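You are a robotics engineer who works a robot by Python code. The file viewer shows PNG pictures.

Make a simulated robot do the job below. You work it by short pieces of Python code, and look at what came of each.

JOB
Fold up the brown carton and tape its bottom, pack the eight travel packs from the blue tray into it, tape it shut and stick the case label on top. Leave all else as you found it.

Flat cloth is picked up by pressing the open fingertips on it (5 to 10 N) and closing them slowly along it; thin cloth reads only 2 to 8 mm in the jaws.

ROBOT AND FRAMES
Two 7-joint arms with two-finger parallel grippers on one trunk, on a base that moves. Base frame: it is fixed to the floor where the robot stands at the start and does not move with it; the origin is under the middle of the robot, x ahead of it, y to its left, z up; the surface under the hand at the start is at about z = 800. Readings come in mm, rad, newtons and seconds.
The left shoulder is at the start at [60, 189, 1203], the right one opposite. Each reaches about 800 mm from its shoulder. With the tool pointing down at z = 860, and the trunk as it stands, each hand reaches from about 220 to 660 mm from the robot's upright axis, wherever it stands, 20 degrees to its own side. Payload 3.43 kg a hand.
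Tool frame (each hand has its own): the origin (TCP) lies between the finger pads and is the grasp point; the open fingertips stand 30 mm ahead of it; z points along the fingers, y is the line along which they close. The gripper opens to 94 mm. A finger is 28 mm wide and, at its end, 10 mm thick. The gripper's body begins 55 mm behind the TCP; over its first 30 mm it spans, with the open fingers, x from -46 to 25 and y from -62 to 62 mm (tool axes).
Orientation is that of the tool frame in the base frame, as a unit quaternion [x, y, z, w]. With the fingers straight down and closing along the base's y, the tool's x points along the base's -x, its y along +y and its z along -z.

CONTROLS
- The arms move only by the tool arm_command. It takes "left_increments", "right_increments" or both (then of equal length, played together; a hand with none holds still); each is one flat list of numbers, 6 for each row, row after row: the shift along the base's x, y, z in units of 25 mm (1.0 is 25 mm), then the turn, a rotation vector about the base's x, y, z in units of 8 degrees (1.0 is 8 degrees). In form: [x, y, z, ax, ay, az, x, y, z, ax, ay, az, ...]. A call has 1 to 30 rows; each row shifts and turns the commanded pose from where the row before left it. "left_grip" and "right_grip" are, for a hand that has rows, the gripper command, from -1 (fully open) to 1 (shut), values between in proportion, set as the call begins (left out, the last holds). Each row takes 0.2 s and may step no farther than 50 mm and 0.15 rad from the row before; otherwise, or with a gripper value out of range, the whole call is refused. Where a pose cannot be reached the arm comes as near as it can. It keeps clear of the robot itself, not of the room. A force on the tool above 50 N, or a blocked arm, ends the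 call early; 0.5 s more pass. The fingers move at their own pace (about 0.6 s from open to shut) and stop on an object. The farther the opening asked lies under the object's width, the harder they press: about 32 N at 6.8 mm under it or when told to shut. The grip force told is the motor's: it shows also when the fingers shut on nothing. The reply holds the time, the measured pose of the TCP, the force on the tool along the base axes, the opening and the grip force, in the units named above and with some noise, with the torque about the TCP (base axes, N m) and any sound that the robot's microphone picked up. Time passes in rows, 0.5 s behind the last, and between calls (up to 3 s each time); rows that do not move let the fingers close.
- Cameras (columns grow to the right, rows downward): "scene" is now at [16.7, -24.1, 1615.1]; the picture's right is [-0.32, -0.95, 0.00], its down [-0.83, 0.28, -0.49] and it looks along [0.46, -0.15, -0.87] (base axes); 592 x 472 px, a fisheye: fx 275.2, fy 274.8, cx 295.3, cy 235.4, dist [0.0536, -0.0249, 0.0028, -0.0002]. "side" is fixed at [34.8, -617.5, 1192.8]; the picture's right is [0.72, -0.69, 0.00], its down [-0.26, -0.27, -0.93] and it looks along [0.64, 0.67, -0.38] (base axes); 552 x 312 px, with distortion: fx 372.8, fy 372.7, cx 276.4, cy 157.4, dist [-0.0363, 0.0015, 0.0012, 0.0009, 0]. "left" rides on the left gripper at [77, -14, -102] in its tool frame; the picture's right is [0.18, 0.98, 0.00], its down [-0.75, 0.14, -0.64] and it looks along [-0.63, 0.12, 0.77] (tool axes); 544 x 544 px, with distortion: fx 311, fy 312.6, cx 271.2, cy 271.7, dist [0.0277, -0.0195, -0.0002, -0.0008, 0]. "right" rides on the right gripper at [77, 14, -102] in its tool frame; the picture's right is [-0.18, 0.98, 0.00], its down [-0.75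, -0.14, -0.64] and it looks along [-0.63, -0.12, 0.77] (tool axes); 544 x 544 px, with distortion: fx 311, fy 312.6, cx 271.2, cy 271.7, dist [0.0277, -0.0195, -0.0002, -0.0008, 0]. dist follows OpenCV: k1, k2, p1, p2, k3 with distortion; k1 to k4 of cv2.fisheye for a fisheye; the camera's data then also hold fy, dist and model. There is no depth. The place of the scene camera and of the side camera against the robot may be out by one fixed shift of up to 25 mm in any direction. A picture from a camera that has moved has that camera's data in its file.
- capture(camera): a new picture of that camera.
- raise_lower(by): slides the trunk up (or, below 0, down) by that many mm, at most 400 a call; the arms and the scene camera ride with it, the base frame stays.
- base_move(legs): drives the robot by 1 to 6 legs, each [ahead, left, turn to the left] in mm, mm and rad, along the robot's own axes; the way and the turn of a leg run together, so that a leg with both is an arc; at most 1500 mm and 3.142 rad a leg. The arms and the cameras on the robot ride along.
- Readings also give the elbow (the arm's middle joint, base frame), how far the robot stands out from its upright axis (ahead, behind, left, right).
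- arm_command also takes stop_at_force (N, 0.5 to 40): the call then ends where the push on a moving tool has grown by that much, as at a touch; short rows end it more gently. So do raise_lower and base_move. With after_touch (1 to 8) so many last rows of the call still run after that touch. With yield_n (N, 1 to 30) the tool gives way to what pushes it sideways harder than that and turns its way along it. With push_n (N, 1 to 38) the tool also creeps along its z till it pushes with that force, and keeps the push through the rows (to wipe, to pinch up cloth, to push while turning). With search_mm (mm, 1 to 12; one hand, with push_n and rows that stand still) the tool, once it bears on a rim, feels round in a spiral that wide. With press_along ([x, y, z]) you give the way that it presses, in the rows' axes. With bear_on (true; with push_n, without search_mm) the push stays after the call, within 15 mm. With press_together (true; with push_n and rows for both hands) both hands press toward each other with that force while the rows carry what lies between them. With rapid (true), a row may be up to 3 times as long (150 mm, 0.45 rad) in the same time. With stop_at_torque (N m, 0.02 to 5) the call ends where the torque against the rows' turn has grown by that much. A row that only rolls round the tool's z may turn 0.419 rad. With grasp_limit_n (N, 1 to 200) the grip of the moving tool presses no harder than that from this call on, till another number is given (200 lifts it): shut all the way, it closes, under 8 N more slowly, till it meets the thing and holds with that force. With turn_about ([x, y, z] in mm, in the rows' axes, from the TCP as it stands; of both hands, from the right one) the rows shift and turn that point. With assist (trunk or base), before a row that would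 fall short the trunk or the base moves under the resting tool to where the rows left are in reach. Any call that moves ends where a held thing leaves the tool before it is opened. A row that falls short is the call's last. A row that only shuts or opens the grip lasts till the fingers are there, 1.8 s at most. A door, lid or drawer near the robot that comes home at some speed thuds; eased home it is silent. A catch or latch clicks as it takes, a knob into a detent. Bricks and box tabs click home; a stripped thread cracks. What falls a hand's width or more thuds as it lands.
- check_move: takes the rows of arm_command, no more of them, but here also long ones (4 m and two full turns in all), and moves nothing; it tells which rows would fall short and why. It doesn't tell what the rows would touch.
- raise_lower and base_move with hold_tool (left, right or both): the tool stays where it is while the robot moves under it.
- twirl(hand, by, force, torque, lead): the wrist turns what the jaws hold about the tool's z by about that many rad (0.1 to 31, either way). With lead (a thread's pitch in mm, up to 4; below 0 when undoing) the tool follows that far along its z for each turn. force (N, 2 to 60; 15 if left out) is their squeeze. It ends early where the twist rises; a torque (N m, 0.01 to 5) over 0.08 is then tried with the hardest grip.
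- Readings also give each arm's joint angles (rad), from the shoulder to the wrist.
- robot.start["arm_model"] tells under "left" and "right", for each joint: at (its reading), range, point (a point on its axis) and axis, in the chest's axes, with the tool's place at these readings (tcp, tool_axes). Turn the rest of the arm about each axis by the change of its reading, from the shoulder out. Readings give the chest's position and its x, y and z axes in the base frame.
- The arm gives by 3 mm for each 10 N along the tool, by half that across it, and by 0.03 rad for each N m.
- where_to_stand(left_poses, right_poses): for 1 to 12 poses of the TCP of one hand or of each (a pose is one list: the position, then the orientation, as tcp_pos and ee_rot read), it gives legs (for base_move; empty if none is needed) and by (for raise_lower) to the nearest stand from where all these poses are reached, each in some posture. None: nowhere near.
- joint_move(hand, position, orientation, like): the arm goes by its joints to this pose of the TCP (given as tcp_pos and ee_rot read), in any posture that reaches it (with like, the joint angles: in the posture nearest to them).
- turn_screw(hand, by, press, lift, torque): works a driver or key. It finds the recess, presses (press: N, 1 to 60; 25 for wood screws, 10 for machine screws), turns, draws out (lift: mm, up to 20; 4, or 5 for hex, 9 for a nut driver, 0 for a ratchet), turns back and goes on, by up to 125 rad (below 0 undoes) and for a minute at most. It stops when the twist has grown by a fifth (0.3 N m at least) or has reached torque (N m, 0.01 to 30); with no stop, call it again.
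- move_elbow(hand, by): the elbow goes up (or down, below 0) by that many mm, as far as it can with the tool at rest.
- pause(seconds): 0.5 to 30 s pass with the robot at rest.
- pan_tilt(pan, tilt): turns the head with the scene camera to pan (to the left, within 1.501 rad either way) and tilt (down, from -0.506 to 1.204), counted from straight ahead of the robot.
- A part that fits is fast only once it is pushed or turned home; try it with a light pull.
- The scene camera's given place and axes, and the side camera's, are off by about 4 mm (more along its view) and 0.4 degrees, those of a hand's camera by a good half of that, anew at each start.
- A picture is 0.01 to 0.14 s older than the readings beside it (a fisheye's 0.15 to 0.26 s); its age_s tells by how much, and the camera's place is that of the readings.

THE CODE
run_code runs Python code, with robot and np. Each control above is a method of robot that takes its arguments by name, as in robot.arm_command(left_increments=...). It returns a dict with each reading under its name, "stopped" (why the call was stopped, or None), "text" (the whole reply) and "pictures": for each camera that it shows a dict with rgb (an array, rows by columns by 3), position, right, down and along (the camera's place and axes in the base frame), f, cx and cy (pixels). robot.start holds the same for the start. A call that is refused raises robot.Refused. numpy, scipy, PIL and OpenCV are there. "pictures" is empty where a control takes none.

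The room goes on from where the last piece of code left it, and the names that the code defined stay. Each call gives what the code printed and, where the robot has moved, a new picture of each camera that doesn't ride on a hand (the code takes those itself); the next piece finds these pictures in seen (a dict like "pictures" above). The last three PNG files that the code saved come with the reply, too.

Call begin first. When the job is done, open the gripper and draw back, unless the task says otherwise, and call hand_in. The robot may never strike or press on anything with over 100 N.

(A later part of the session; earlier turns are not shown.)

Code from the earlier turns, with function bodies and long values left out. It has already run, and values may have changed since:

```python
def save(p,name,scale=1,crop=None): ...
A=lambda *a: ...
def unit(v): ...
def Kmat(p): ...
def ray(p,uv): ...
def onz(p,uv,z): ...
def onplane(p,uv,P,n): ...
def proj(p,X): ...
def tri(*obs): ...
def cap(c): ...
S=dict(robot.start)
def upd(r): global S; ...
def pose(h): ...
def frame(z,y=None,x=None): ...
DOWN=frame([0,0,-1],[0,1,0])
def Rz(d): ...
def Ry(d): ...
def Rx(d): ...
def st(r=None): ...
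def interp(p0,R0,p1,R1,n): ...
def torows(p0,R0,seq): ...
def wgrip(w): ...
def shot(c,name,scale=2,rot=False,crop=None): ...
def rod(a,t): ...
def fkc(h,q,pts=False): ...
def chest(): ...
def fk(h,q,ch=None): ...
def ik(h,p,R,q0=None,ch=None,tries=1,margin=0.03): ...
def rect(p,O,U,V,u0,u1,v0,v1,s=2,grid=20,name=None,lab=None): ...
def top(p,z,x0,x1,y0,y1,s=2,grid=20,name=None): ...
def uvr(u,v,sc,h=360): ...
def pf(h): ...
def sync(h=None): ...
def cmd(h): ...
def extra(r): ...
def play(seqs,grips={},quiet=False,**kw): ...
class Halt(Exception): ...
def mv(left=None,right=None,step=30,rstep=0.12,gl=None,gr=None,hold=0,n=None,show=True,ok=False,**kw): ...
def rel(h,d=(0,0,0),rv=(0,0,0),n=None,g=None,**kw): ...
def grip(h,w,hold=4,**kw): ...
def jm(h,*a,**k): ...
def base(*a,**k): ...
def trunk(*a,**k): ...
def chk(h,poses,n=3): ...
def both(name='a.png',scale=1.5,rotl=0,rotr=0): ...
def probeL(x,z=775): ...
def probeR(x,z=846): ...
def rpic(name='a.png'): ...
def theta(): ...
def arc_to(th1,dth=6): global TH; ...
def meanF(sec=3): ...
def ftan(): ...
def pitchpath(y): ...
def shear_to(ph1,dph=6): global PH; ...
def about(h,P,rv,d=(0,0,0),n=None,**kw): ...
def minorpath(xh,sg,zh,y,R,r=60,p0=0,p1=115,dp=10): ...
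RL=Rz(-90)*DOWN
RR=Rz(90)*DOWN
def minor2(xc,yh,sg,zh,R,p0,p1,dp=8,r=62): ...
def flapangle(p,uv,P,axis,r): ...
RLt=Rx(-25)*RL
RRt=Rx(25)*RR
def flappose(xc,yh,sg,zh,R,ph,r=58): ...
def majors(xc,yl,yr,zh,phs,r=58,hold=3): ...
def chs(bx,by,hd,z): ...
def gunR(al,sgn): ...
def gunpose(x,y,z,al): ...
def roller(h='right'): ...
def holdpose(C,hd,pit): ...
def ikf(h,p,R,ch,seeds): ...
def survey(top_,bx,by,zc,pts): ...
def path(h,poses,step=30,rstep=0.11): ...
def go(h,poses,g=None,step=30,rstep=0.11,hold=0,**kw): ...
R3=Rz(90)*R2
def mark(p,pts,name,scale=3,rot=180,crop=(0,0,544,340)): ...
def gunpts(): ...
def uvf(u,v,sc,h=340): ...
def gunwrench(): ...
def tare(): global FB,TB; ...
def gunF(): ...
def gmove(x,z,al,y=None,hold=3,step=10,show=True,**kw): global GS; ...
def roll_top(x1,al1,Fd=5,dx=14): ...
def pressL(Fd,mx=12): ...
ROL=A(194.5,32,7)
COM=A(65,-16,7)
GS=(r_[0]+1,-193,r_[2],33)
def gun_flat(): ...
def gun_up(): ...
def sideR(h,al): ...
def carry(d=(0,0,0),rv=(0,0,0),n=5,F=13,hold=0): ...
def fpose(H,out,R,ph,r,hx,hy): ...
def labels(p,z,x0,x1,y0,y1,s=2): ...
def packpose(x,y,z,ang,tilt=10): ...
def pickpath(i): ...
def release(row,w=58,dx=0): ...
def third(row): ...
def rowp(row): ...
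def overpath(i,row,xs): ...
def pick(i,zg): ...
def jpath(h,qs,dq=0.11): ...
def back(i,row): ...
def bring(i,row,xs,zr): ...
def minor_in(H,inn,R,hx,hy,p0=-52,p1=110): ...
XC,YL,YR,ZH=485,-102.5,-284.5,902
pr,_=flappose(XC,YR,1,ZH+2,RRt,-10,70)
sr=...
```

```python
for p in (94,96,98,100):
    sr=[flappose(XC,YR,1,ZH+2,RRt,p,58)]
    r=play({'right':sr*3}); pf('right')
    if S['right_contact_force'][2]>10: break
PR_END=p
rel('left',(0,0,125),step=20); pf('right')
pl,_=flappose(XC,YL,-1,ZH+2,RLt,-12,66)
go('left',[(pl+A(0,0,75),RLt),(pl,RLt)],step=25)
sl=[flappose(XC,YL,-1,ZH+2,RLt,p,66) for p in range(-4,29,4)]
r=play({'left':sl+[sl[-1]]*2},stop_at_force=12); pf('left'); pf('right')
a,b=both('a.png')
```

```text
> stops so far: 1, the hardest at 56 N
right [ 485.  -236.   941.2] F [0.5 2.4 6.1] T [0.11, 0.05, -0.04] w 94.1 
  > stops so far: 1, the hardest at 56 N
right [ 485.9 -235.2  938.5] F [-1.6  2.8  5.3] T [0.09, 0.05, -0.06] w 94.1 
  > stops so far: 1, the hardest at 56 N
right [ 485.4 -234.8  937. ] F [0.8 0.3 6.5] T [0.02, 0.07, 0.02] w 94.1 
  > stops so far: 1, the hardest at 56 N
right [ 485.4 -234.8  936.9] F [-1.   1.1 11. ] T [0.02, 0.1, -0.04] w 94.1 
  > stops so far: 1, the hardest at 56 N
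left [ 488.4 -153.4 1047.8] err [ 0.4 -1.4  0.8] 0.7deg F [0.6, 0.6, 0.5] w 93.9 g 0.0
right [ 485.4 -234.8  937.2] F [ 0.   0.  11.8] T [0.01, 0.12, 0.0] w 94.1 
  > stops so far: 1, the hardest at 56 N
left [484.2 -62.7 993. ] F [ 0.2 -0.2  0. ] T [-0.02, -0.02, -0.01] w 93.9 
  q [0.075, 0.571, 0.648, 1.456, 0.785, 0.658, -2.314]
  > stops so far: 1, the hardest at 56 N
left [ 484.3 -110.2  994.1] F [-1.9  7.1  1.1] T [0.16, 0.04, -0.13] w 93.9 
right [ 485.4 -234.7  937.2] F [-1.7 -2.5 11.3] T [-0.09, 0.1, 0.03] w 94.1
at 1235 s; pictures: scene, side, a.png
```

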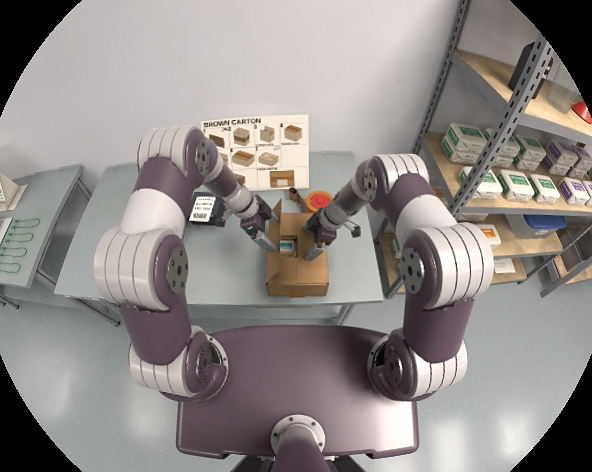

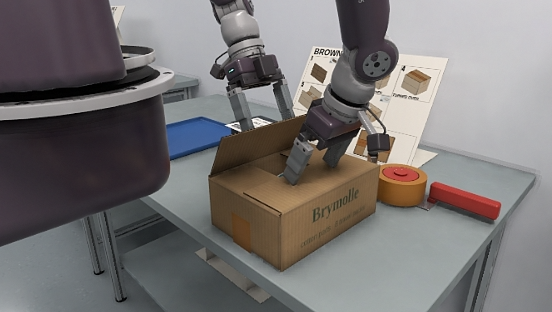

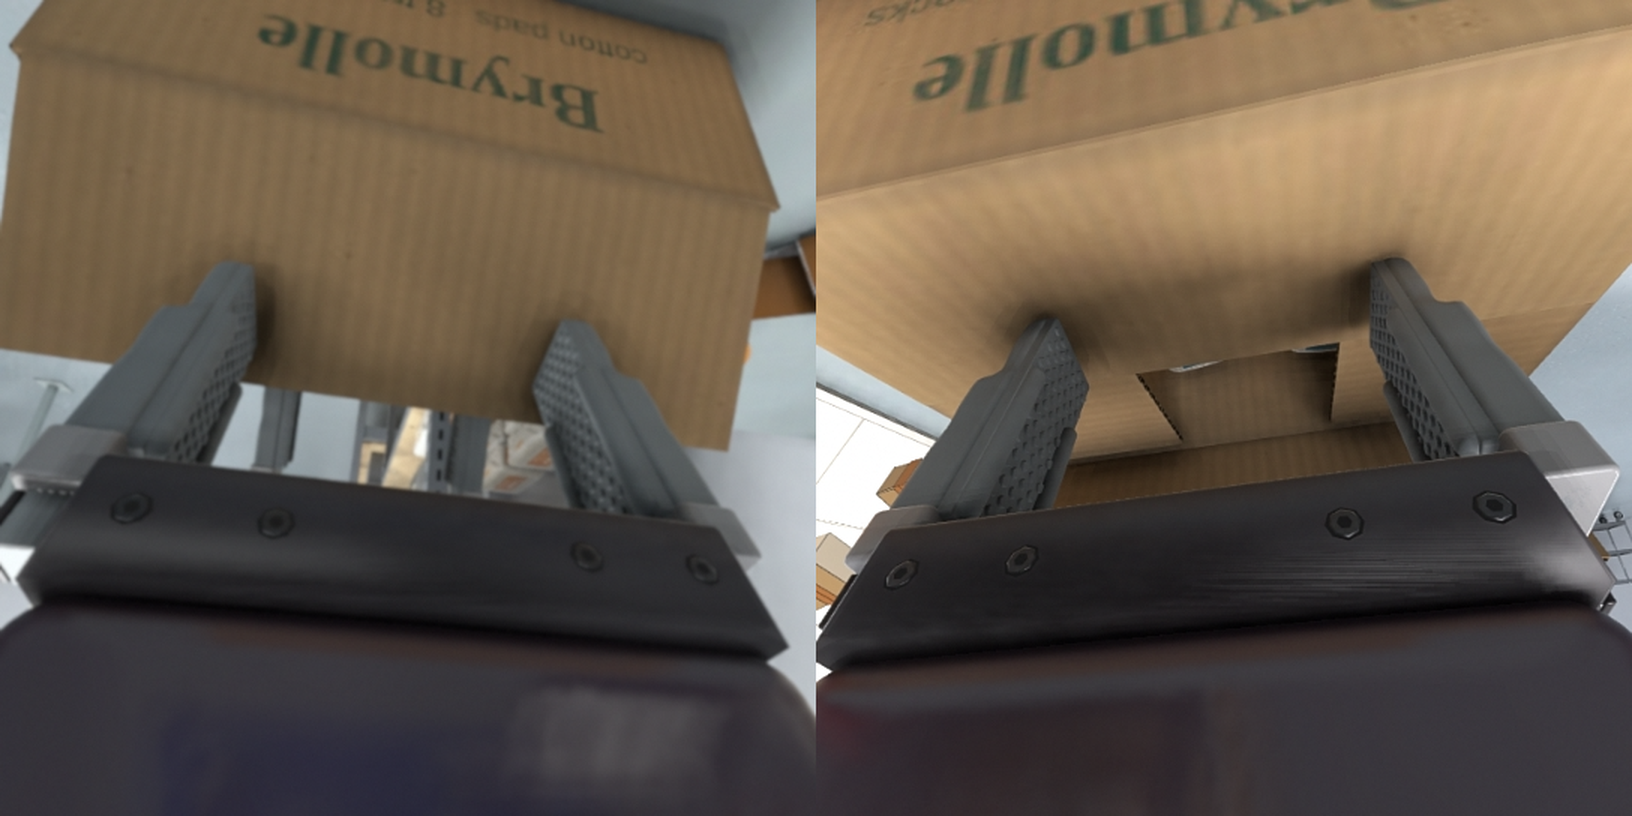

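```python
sl=[flappose(XC,YL,-1,ZH+2,RLt,p,66-8*(p-28)/56) for p in range(32,85,4)]
r=play({'left':sl+[sl[-1]]*2},stop_at_force=14); pf('left'); pf('right')
for p in (88,92,95,97,99,101):
    sl=[flappose(XC,YL,-1,ZH+2,RLt,p,58)]
    r=play({'left':sl*3}); pf('left')
    if S['left_contact_force'][2]>10: break
PL_END=p
robot.pause(seconds=3)
a,b=both('a.png'); sc=cap('scene')
top(a,904,320,660,-320,-60,2.5,20,'b.png'); top(b,904,320,660,-320,-60,2.5,20,'c.png')
```

```text
> stops so far: 1, the hardest at 56 N
left [ 482.9 -148.7  945.5] F [-0.7 -2.3  7.9] T [-0.12, 0.1, 0.0] w 93.8 
right [ 485.4 -234.8  937.2] F [-1.1  0.7 12.1] T [0.03, 0.13, 0.01] w 94.1 
  > stops so far: 1, the hardest at 56 N
left [ 483.  -148.   943.2] F [-2.6 -2.9  8.1] T [-0.08, 0.06, 0.01] w 93.8 
  > stops so far: 1, the hardest at 56 N
left [ 482.9 -148.7  940. ] F [-2.8 -1.5  7.2] T [-0.04, -0.01, 0.0] w 93.8 
  > stops so far: 1, the hardest at 56 N
left [ 483.8 -149.7  936.7] F [-2.3 -2.8  8.4] T [-0.06, 0.04, 0.0] w 93.8 
  > stops so far: 1, the hardest at 56 N
left [ 483.8 -149.7  936.6] F [-3.4 -1.5 12.5] T [-0.09, 0.09, 0.03] w 93.8
at 1245 s; pictures: scene, side, a.png, b.png, c.png
```

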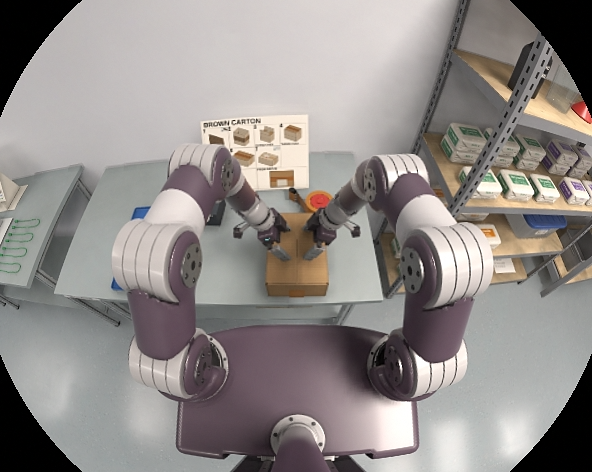

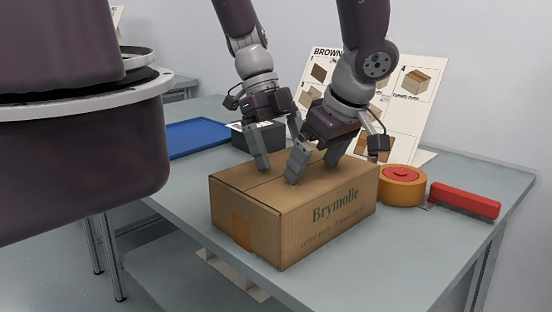

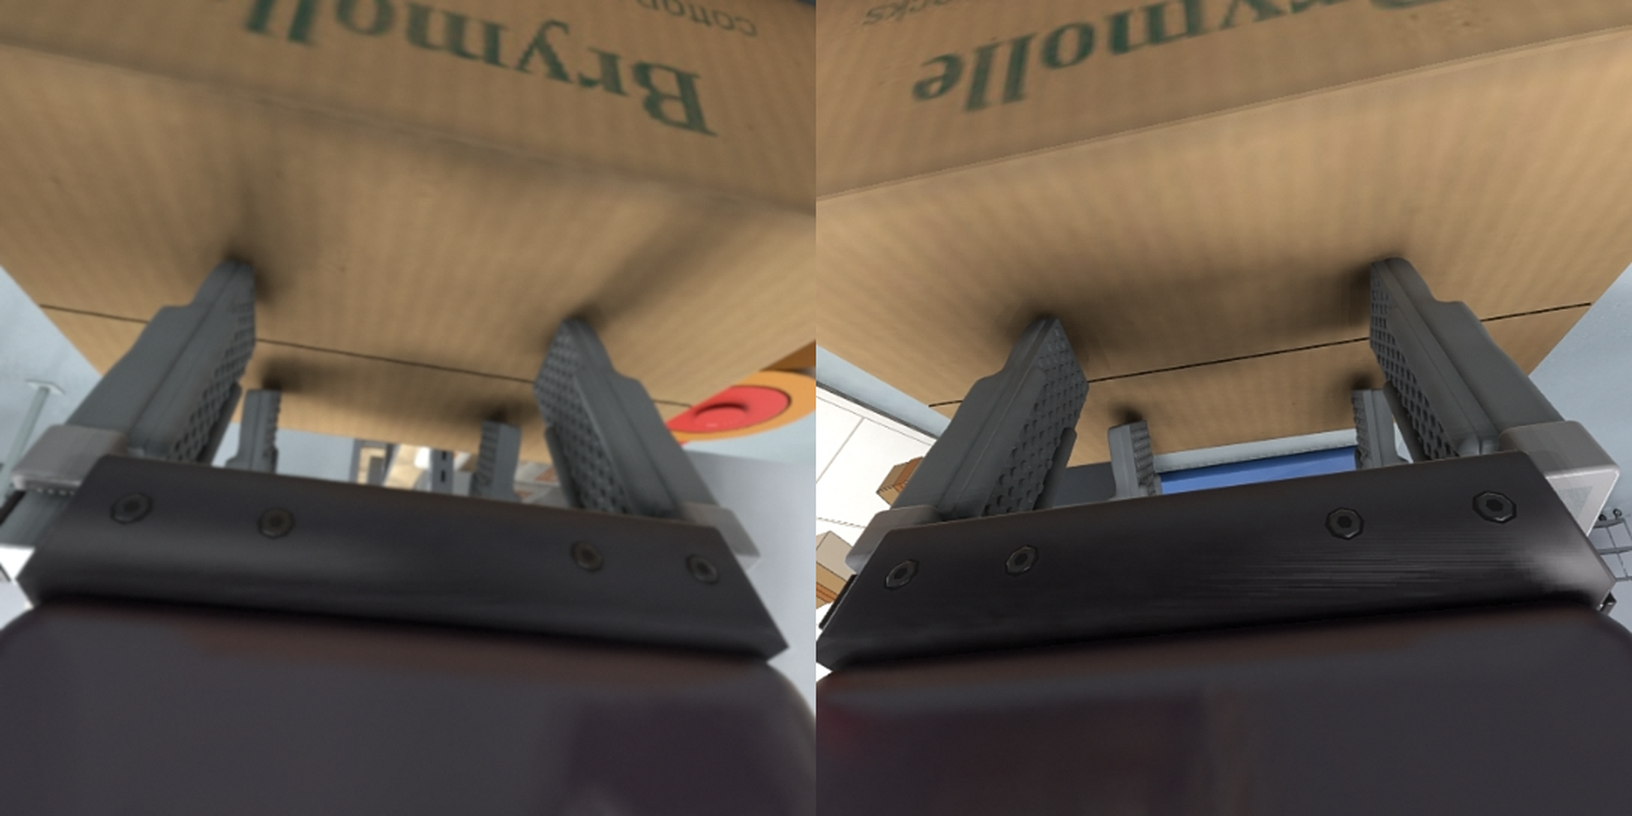

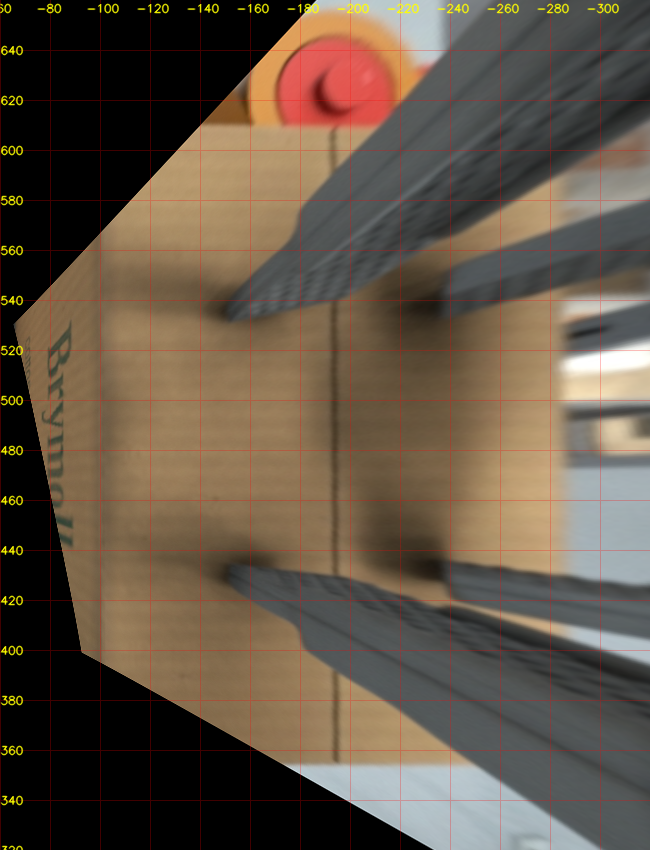

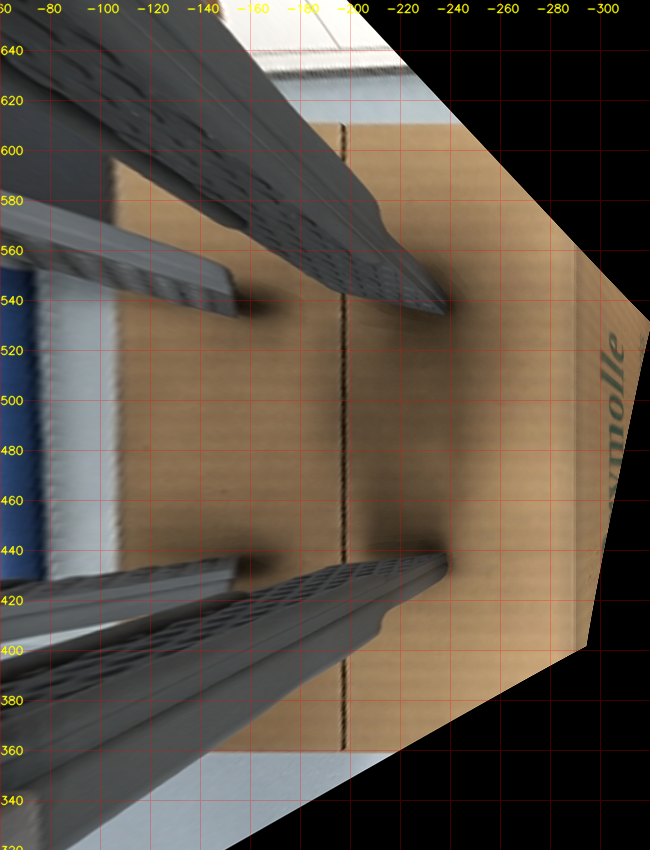

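```python
sync()
mv(left=(cmd('left')[0]+A(0,6,40),RLt),right=(cmd('right')[0]+A(0,-6,40),RRt),step=10)
mv(left=(cmd('left')[0]+A(0,30,90),RLt),right=(cmd('right')[0]+A(0,-30,90),RRt),step=25)
print(ROL,COM,GS)
both('a.png')
```

```text
> stops so far: 1, the hardest at 56 N
left [ 484.4 -141.7  973.6] err [ 0.6  2.  -3. ] 0.1deg F [-0.7, -0.2, 0.1] w 93.9 g 0.1
right [ 482.8 -241.3  970.7] err [-2.6 -0.5 -6.5] 0.2deg F [-0.2, -0.7, -1.6] w 94.1 g 0.0
  > stops so far: 1, the hardest at 56 N
left [ 485.4 -111.7 1064.2] err [ 1.6  2.  -2.4] 0.1deg F [0.4, -0.1, 0.1] w 93.9 g 0.1
right [ 485.4 -272.  1061.1] err [ 0.  -1.2 -6.1] 0.1deg F [-1.2, 0.1, 0.7] w 94.1 g 0.1
[194.5  32.    7. ] [ 65. -16.   7.] (280, -330, 1060, 50)
at 1247 s; pictures: scene, side, a.png
```

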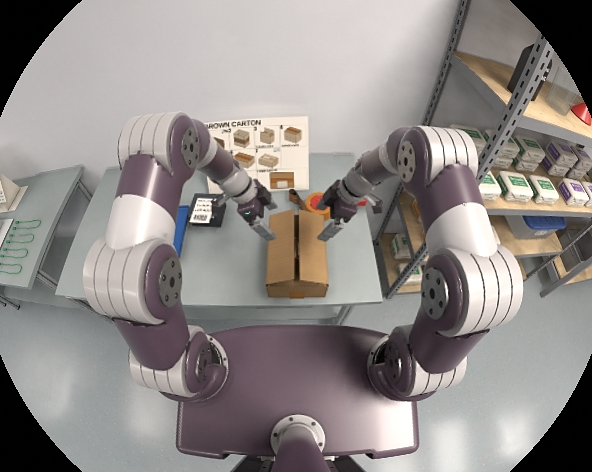

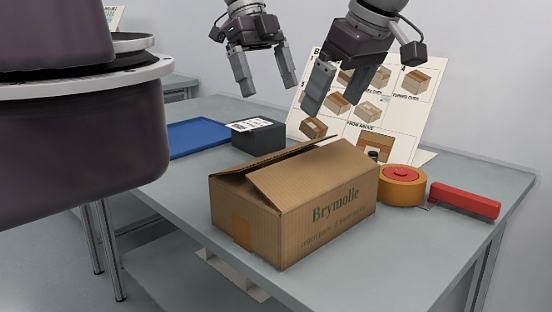

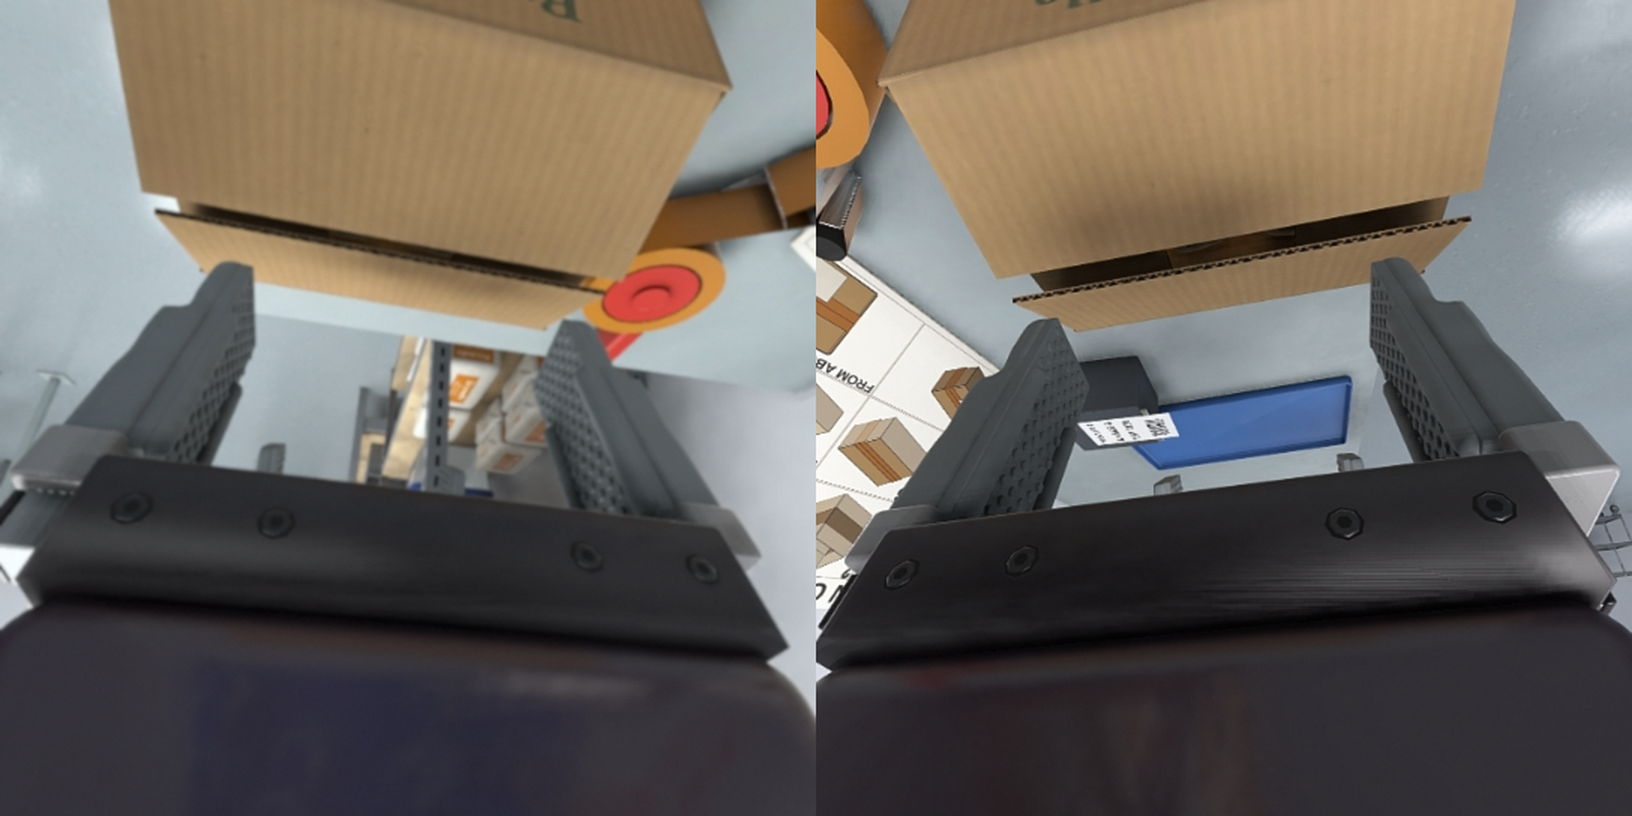

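```python
print(S.keys())
go('left',[(A(420,20,1080),RL)])
go('right',[(A(500,-330,1070),RR),(A(500,-350,1070),DOWN),(A(520,-366,1040),RL)],g=wgrip(46))
print([ (k,S[k]) for k in S if 'base' in k or 'chest' in k])
```

```text
dict_keys(['stopped', 'text', 'time', 'left_tcp_pos', 'left_ee_rot', 'left_contact_force', 'left_torque', 'left_width', 'left_grasp_force', 'left_joint angles', 'left_elbow', 'right_tcp_pos', 'right_ee_rot', 'right_contact_force', 'right_torque', 'right_width', 'right_grasp_force', 'right_joint angles', 'right_elbow', 'trunk travel left (down, up)', 'robot x, y, heading', 'stands out', 'chest position', 'chest axes', 'head pan, tilt', 'pictures', 'arm_model', "right joints allow a turn about the tool's z of", 'left hand out of reach, approached as far as the arm can', "left joints allow a turn about the tool's z of", 'right hand out of reach, approached as far as the arm can', 'stopped in row 7 (right hand)', 'left_mean force', 'right_mean force', 'stopped in row 8 (right hand)', 'stopped in row 6 (right hand)', 'heard', 'the trunk leant on something, up to 9 N', 'the trunk leant on something, up to 11 N', 'the trunk leant on something, up to 10 N', 'stopped in row 3 (right hand)', 'stopped in row 7 (left hand)', 'stopped in row 22 (left hand)', 'stopped in row 13 (left hand)', 'stops so far', 'stopped in row 5 (left hand)'])
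  > stops so far: 1, the hardest at 56 N
left [ 420.4   16.3 1077.1] F [ 0.5 -0.6  0.2] T [0.0, 0.0, 0.0] w 93.9 
  q [0.054, 0.206, 0.588, 1.817, -0.003, 0.525, -1.614]
  > stops so far: 1, the hardest at 56 N
  > stops so far: 1, the hardest at 56 N
right [ 519.4 -366.6 1036.2] F [-0.2 -0.2 -0.5] T [-0.01, -0.02, 0.0] w 46.2 
  q [-0.031, 0.499, 0.66, 1.286, 0.007, 0.691, 1.595]
[('chest position', [24.1, -189.8, 1257.3]), ('chest axes', [[1.0, -0.0053, -0.0019], [0.0053, 1.0, 0.0], [0.0019, 0.0, 1.0]])]
at 1256 s; pictures: scene, side
```

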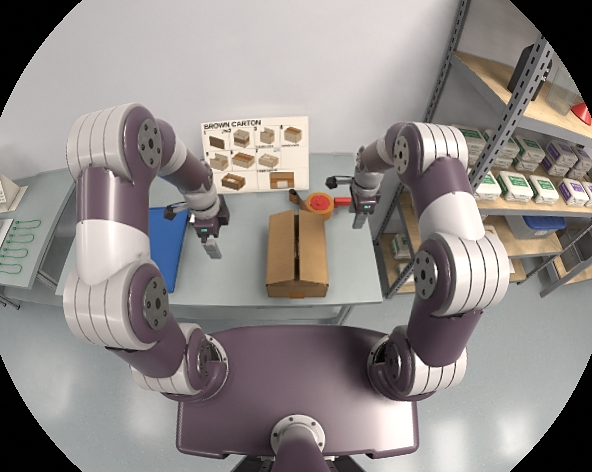

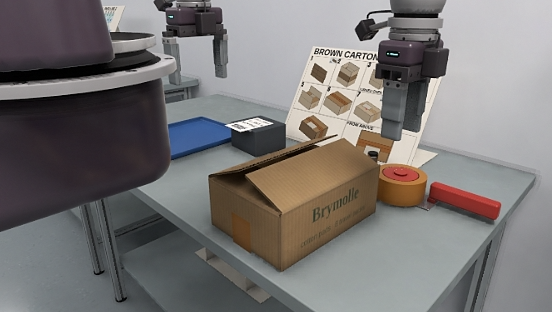

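```python
print(S['robot x, y, heading'])
bx,by_,bh=S['robot x, y, heading']
base([131-bx,-166-by_,-bh])
go('right',[(A(700,-300,985),RL)],hold=2)
b=shot('right','a.png',1.6)
top(b,850,600,860,-480,-120,3,20,'b.png')
go('right',[(A(734,-366,930),RL)],hold=2)
b2=cap('right'); top(b2,845,660,820,-480,-260,3,20,'c.png')
```

```text
[16.8, -190.1, -0.008]
base [137.5, -167.5, -0.004] chest [139.5, -166.7, 1256.7] None
  > stops so far: 1, the hardest at 56 N
right [ 700.5 -300.6  983.7] F [-0.8 -0.2  0.2] T [-0.02, -0.01, -0.04] w 46.2 
  q [-0.108, 0.885, 0.503, 0.942, 0.0, 0.81, 1.682]
  > stops so far: 1, the hardest at 56 N
right [ 732.8 -366.1  929.5] F [-0.5  0.2 -0.2] T [0.02, 0.0, 0.01] w 46.2 
  q [0.023, 1.176, 0.38, 0.721, 0.0, 0.864, 1.552]
at 1261 s; pictures: scene, side, a.png, b.png, c.png
```

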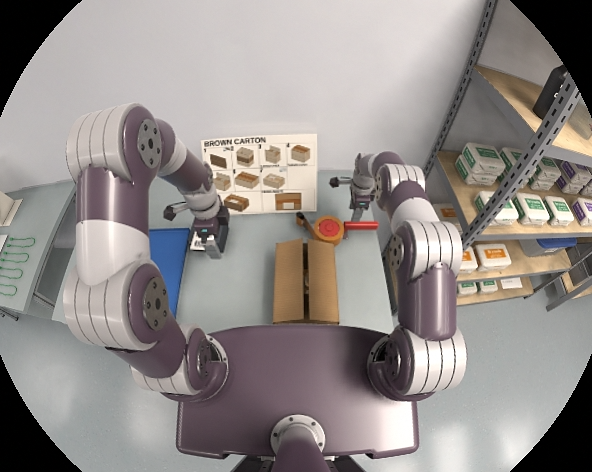

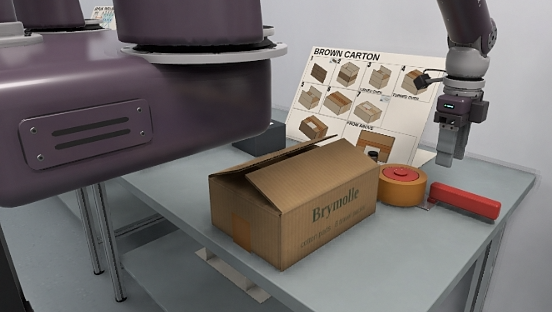

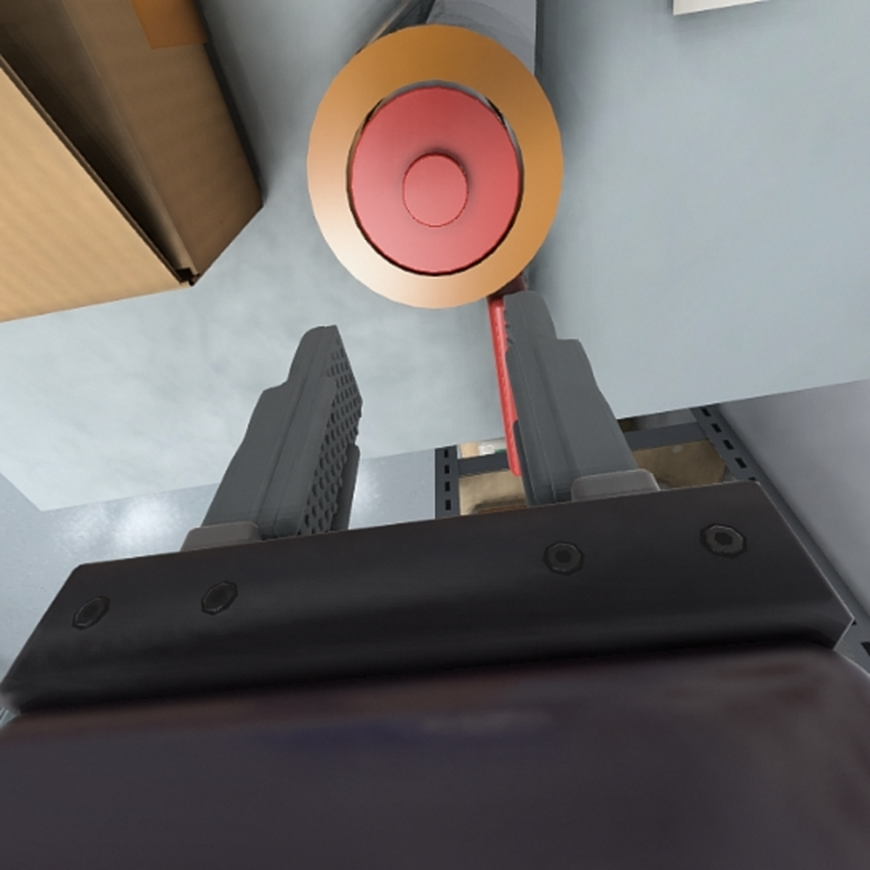

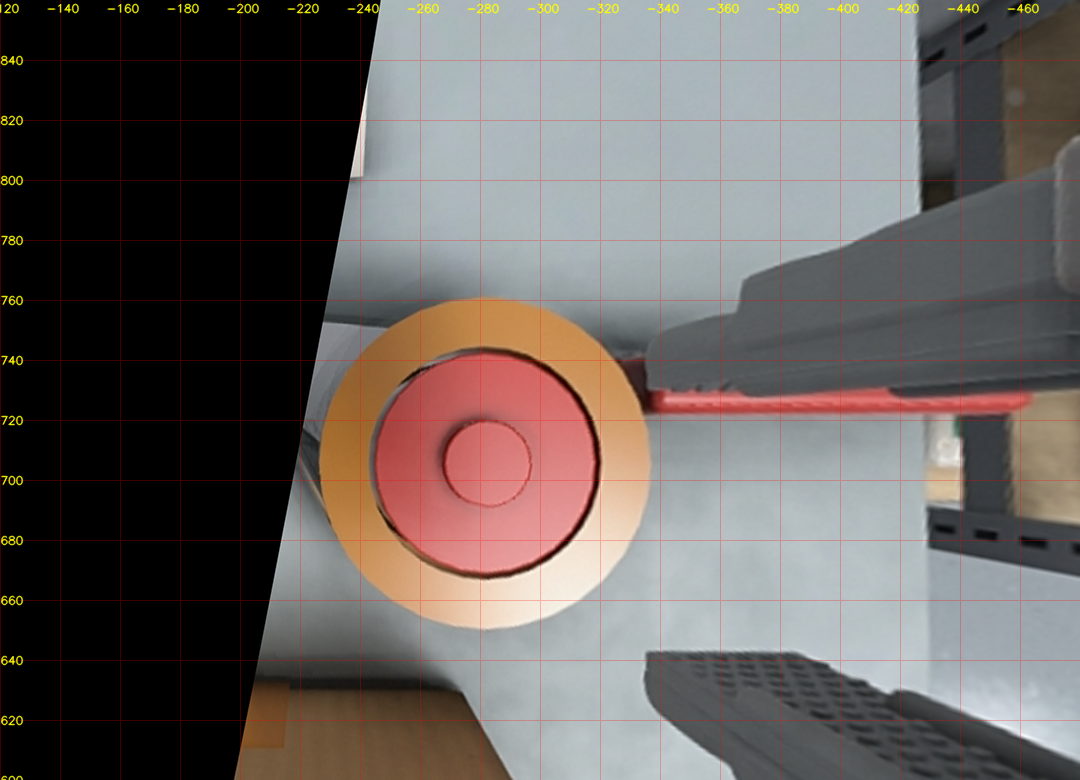

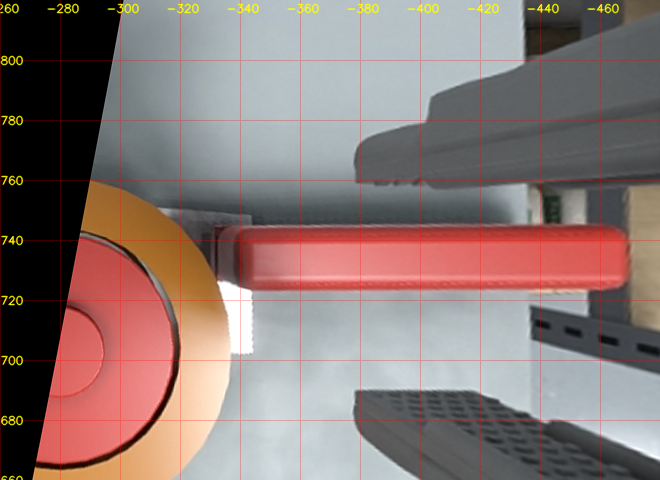

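```python
go('right',[(A(725,-330,975),RL),(A(728,-175,965),RL)],hold=2)
b=shot('right','a.png',1.6)
top(b,852,680,840,-260,-100,5,10,'b.png')
top(b,803,680,840,-260,-100,5,10,'c.png')
print(b['position'])
```

```text
> stops so far: 1, the hardest at 56 N
right [ 729.2 -175.4  963.8] F [ 0.3  0.1 -0.3] T [-0.02, 0.02, 0.01] w 46.2 
  q [-0.326, 1.389, -0.098, 0.894, 0.0, 0.955, 1.901]
[ 743.6 -100.2 1065.8]
at 1264 s; pictures: scene, side, a.png, b.png, c.png
```

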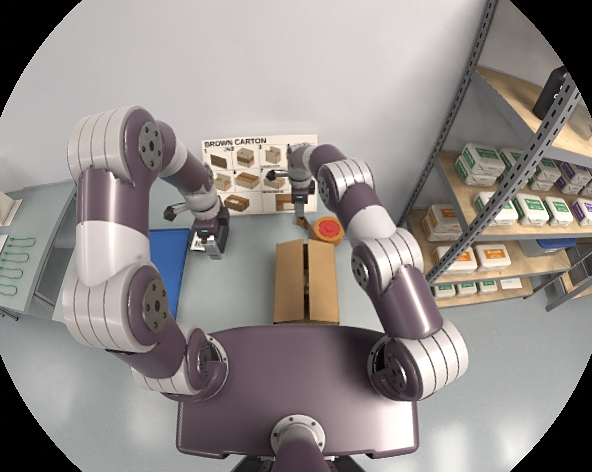

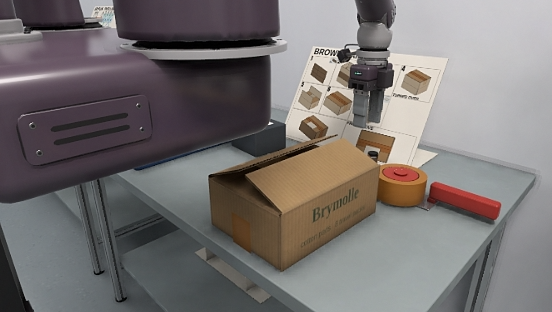

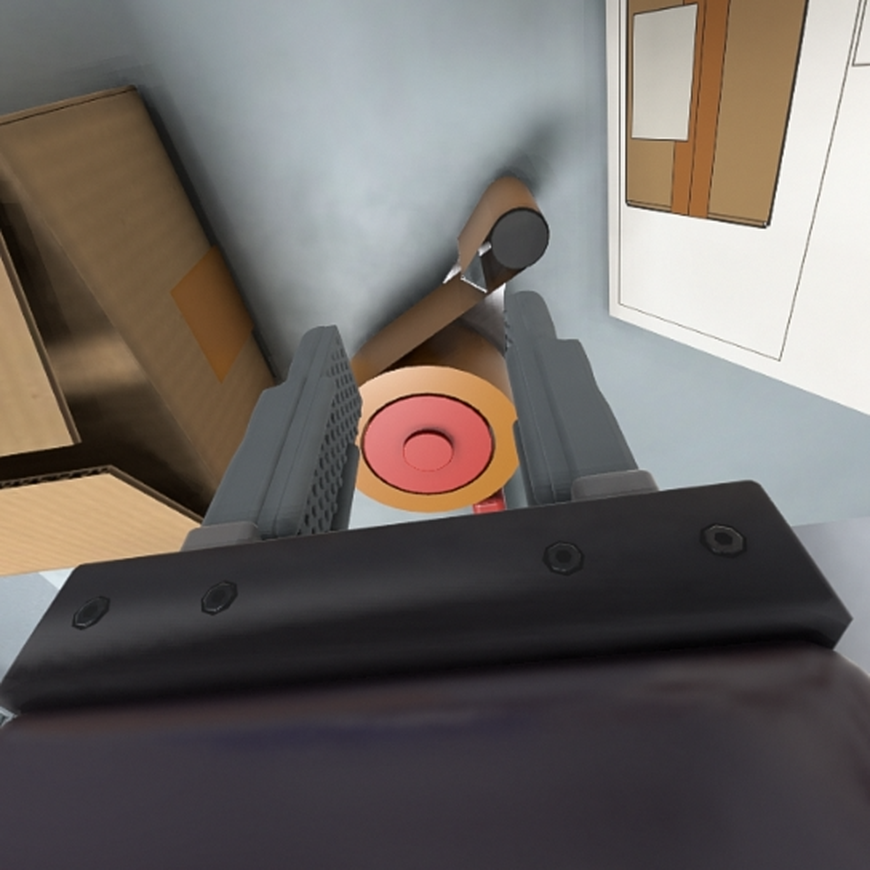

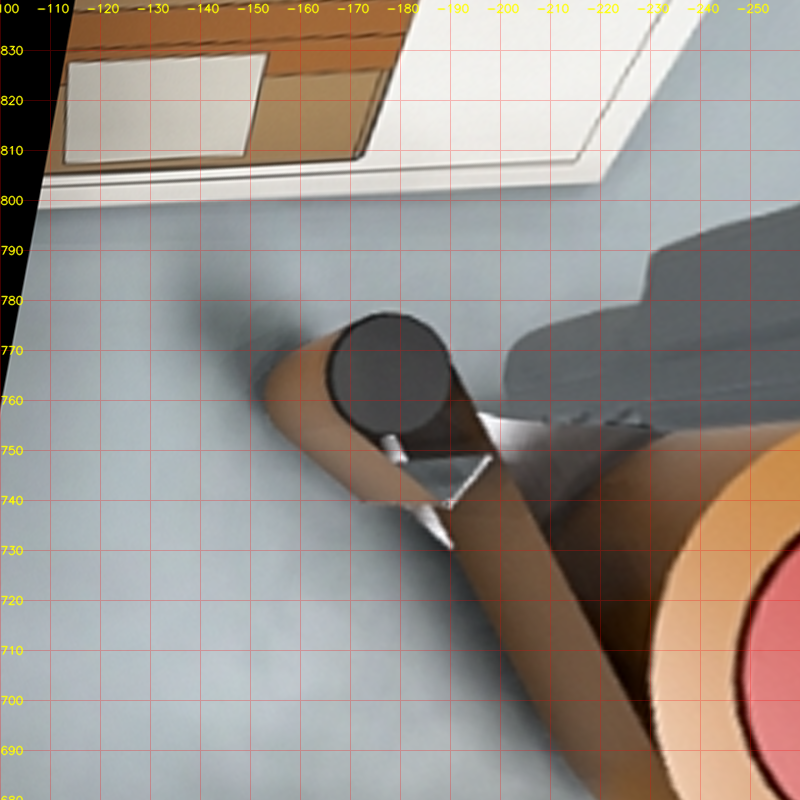

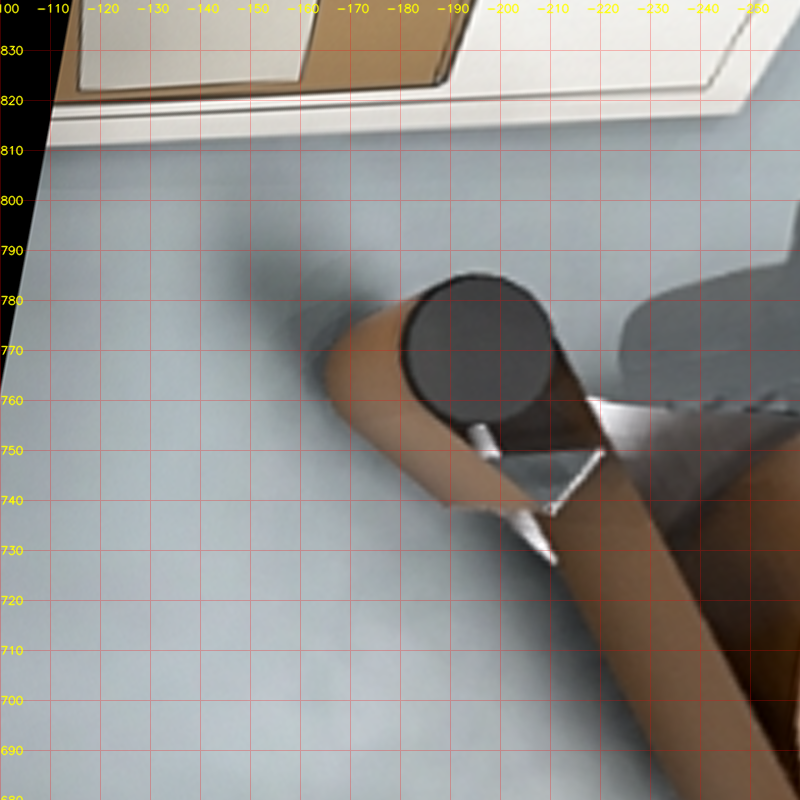

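```python
go('right',[(A(730,-330,965),RL),(A(734.5,-366,930),RL),(A(734.5,-366,870),RL)],hold=1)
mv(right=(A(734.5,-366,836),RL),step=10,stop_at_force=10,hold=2)
rel('right',g=1.0,hold=6)
rel('right',(0,0,30),step=8,hold=2)
rel('right',(0,0,120),step=20,hold=2)
b=shot('right','a.png',1.2); st()
```

```text
> stops so far: 1, the hardest at 56 N
right [ 731.9 -368.1  867.7] F [ 0.6 -0.7 -0.7] T [0.0, -0.01, 0.0] w 46.2 
  q [0.026, 1.515, -0.007, 0.857, 0.0, 0.773, 1.548]
  > stops so far: 1, the hardest at 56 N
right [ 732.7 -367.2  833.1] err [-1.8 -1.2 -2.9] 0.3deg F [0.3, 0.7, -0.1] w 46.2 g 0.0
  > stops so far: 1, the hardest at 56 N
right [ 733.3 -367.   835.5] err [-1.2 -1.  -0.5] 0.3deg F [-0.3, 0.2, 4.4] w 26.4 g 32.4
  > stops so far: 1, the hardest at 56 N
right [ 735.3 -367.5  863.6] err [ 0.8 -1.5 -2.4] 0.2deg F [0.1, 0.0, -3.9] w 26.4 g 32.1
  > stops so far: 1, the hardest at 56 N
right [ 735.9 -370.2  984.1] err [ 1.4 -4.2 -1.9] 0.3deg F [-0.5, 0.9, -4.6] w 26.4 g 32.1
left [ 535.4   41.2 1077. ] z [-0.0, 0.0, -1.0] y [1.0, 0.01, -0.0] F [0.7, 0.8, 0.4] T [0.03, 0.01, 0.03] w 93.9 g 0.1
right [ 735.9 -370.2  984.1] z [0.0, -0.0, -1.0] y [1.0, -0.0, 0.0] F [-0.5, 0.9, -4.6] T [-0.3, -0.08, 0.0] w 26.4 g 32.1
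t 1274.6 stopped None
at 1275 s; pictures: scene, side, a.png
```

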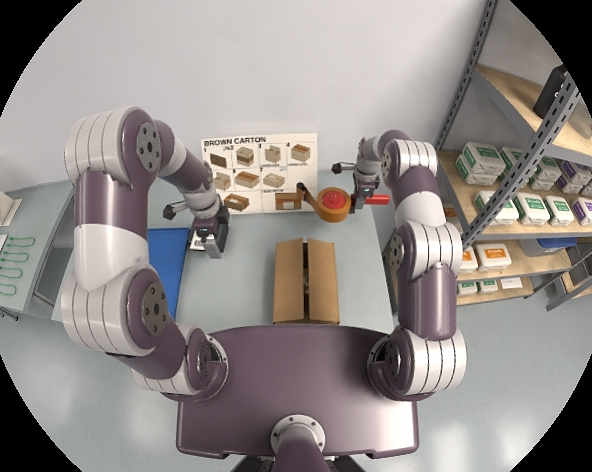

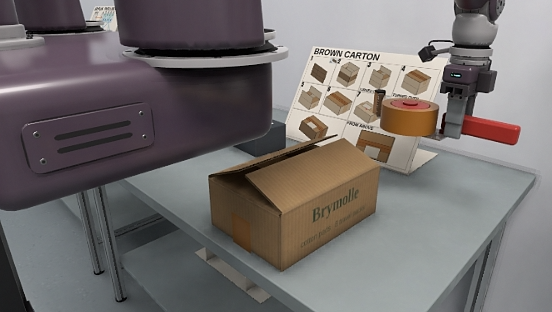

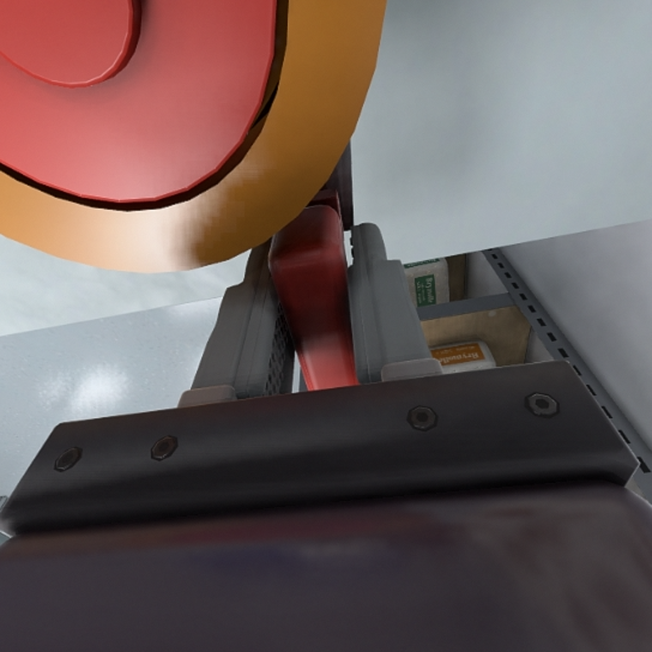

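```python
go('right',[(A(660,-360,1040),RL),(A(580,-356,1110),RL)])
base([-320,8,0])
gun_up()
st(); print(R3.as_matrix().round(2))
```

```text
> stops so far: 1, the hardest at 56 N
right [ 576.8 -359.5 1107.3] F [-0.5  0.1 -4.5] T [-0.32, -0.09, 0.01] w 26.4 
  q [0.01, 0.426, 0.19, 1.871, 0.002, 0.649, 1.56]
base [-181.9, -160.3, 0.015] chest [-178.2, -158.9, 1253.3] None
every row is in reach
  > stops so far: 1, the hardest at 56 N
right [ 329.4 -349.3 1223.4] F [ 0.5 -0.3 -3.7] T [-0.29, 0.07, -0.02] w 26.4 
  q [0.012, 0.129, 0.768, 2.1, -0.003, -1.424, 1.571]
  > stops so far: 1, the hardest at 56 N
  > stops so far: 1, the hardest at 56 N
right [ 228.8 -262.3 1214. ] F [ 0.3 -0.6 -4.7] T [-0.07, 0.26, -0.02] w 26.4 
  q [0.342, 0.436, 0.628, 1.655, -1.88, -1.702, -0.384]
left [ 217.2   50.4 1075.8] z [-0.0, 0.01, -1.0] y [1.0, 0.02, 0.0] F [0.0, 0.0, -0.7] T [0.02, 0.0, 0.03] w 93.9 g 0.0
right [ 228.8 -262.3 1214. ] z [-0.0, 1.0, -0.0] y [-0.71, -0.0, -0.7] F [0.3, -0.6, -4.7] T [-0.07, 0.26, -0.02] w 26.4 g 32.2
t 1293.6 stopped None
[[ 0.7 -0.7  0. ]
 [-0.   0.   1. ]
 [-0.7 -0.7  0. ]]
at 1294 s; pictures: scene, side
```

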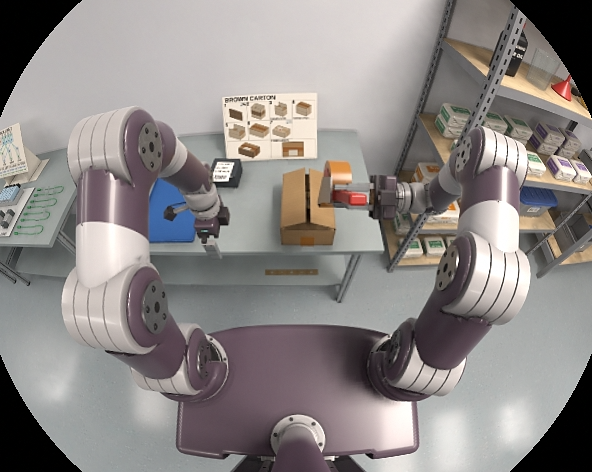

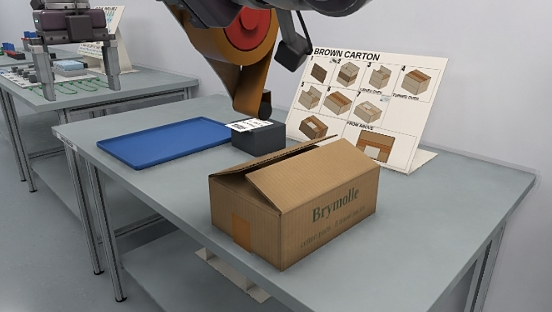

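```python
ROL=A(191.5,32,7); COM=A(62,-16,7)
rel('right',(0,-20,30))
trunk(-60)
p,R=holdpose([412-262,-195+110,904+110],-63,45); print(p)
jm('left',p,R,like=[-0.2,0.4,0.9,1.7,-1.0,-0.7,0.3])
st(); print(S['left_joint angles'],S['chest position'],roller())
a=shot('left','a.png',1.5)
```

```text
> stops so far: 1, the hardest at 56 N
right [ 228.1 -283.7 1242.8] err [ 0.3 -0.5 -1.5] 0.3deg F [0.5, -0.1, -3.4] w 26.4 g 32.0
chest [-177.0, -160.1, 1199.5] None
[ 140.4  -66.1 1045.1]
jm left [ 141.5  -66.8 1044.7] err [ 1.1 -0.7 -0.4] 0.2 [0.155, -0.072, 0.841, 2.224, -1.414, -0.749, 0.204] None
left [ 141.5  -66.8 1044.7] z [0.32, -0.63, -0.71] y [0.89, 0.45, -0.0] F [0.9, 0.2, 0.3] T [0.01, 0.0, 0.02] w 93.9 g 0.0
right [ 228.  -283.  1181.5] z [0.0, 1.0, -0.0] y [-0.71, -0.0, -0.71] F [0.7, 0.1, -3.7] T [-0.04, 0.23, 0.01] w 26.4 g 31.8
t 1298.5 stopped None
[0.155, -0.072, 0.841, 2.224, -1.414, -0.749, 0.204] [-178.2, -160.2, 1205.3] [ 340.4 -276.5 1023.1]
at 1298 s; pictures: scene, side, a.png
```

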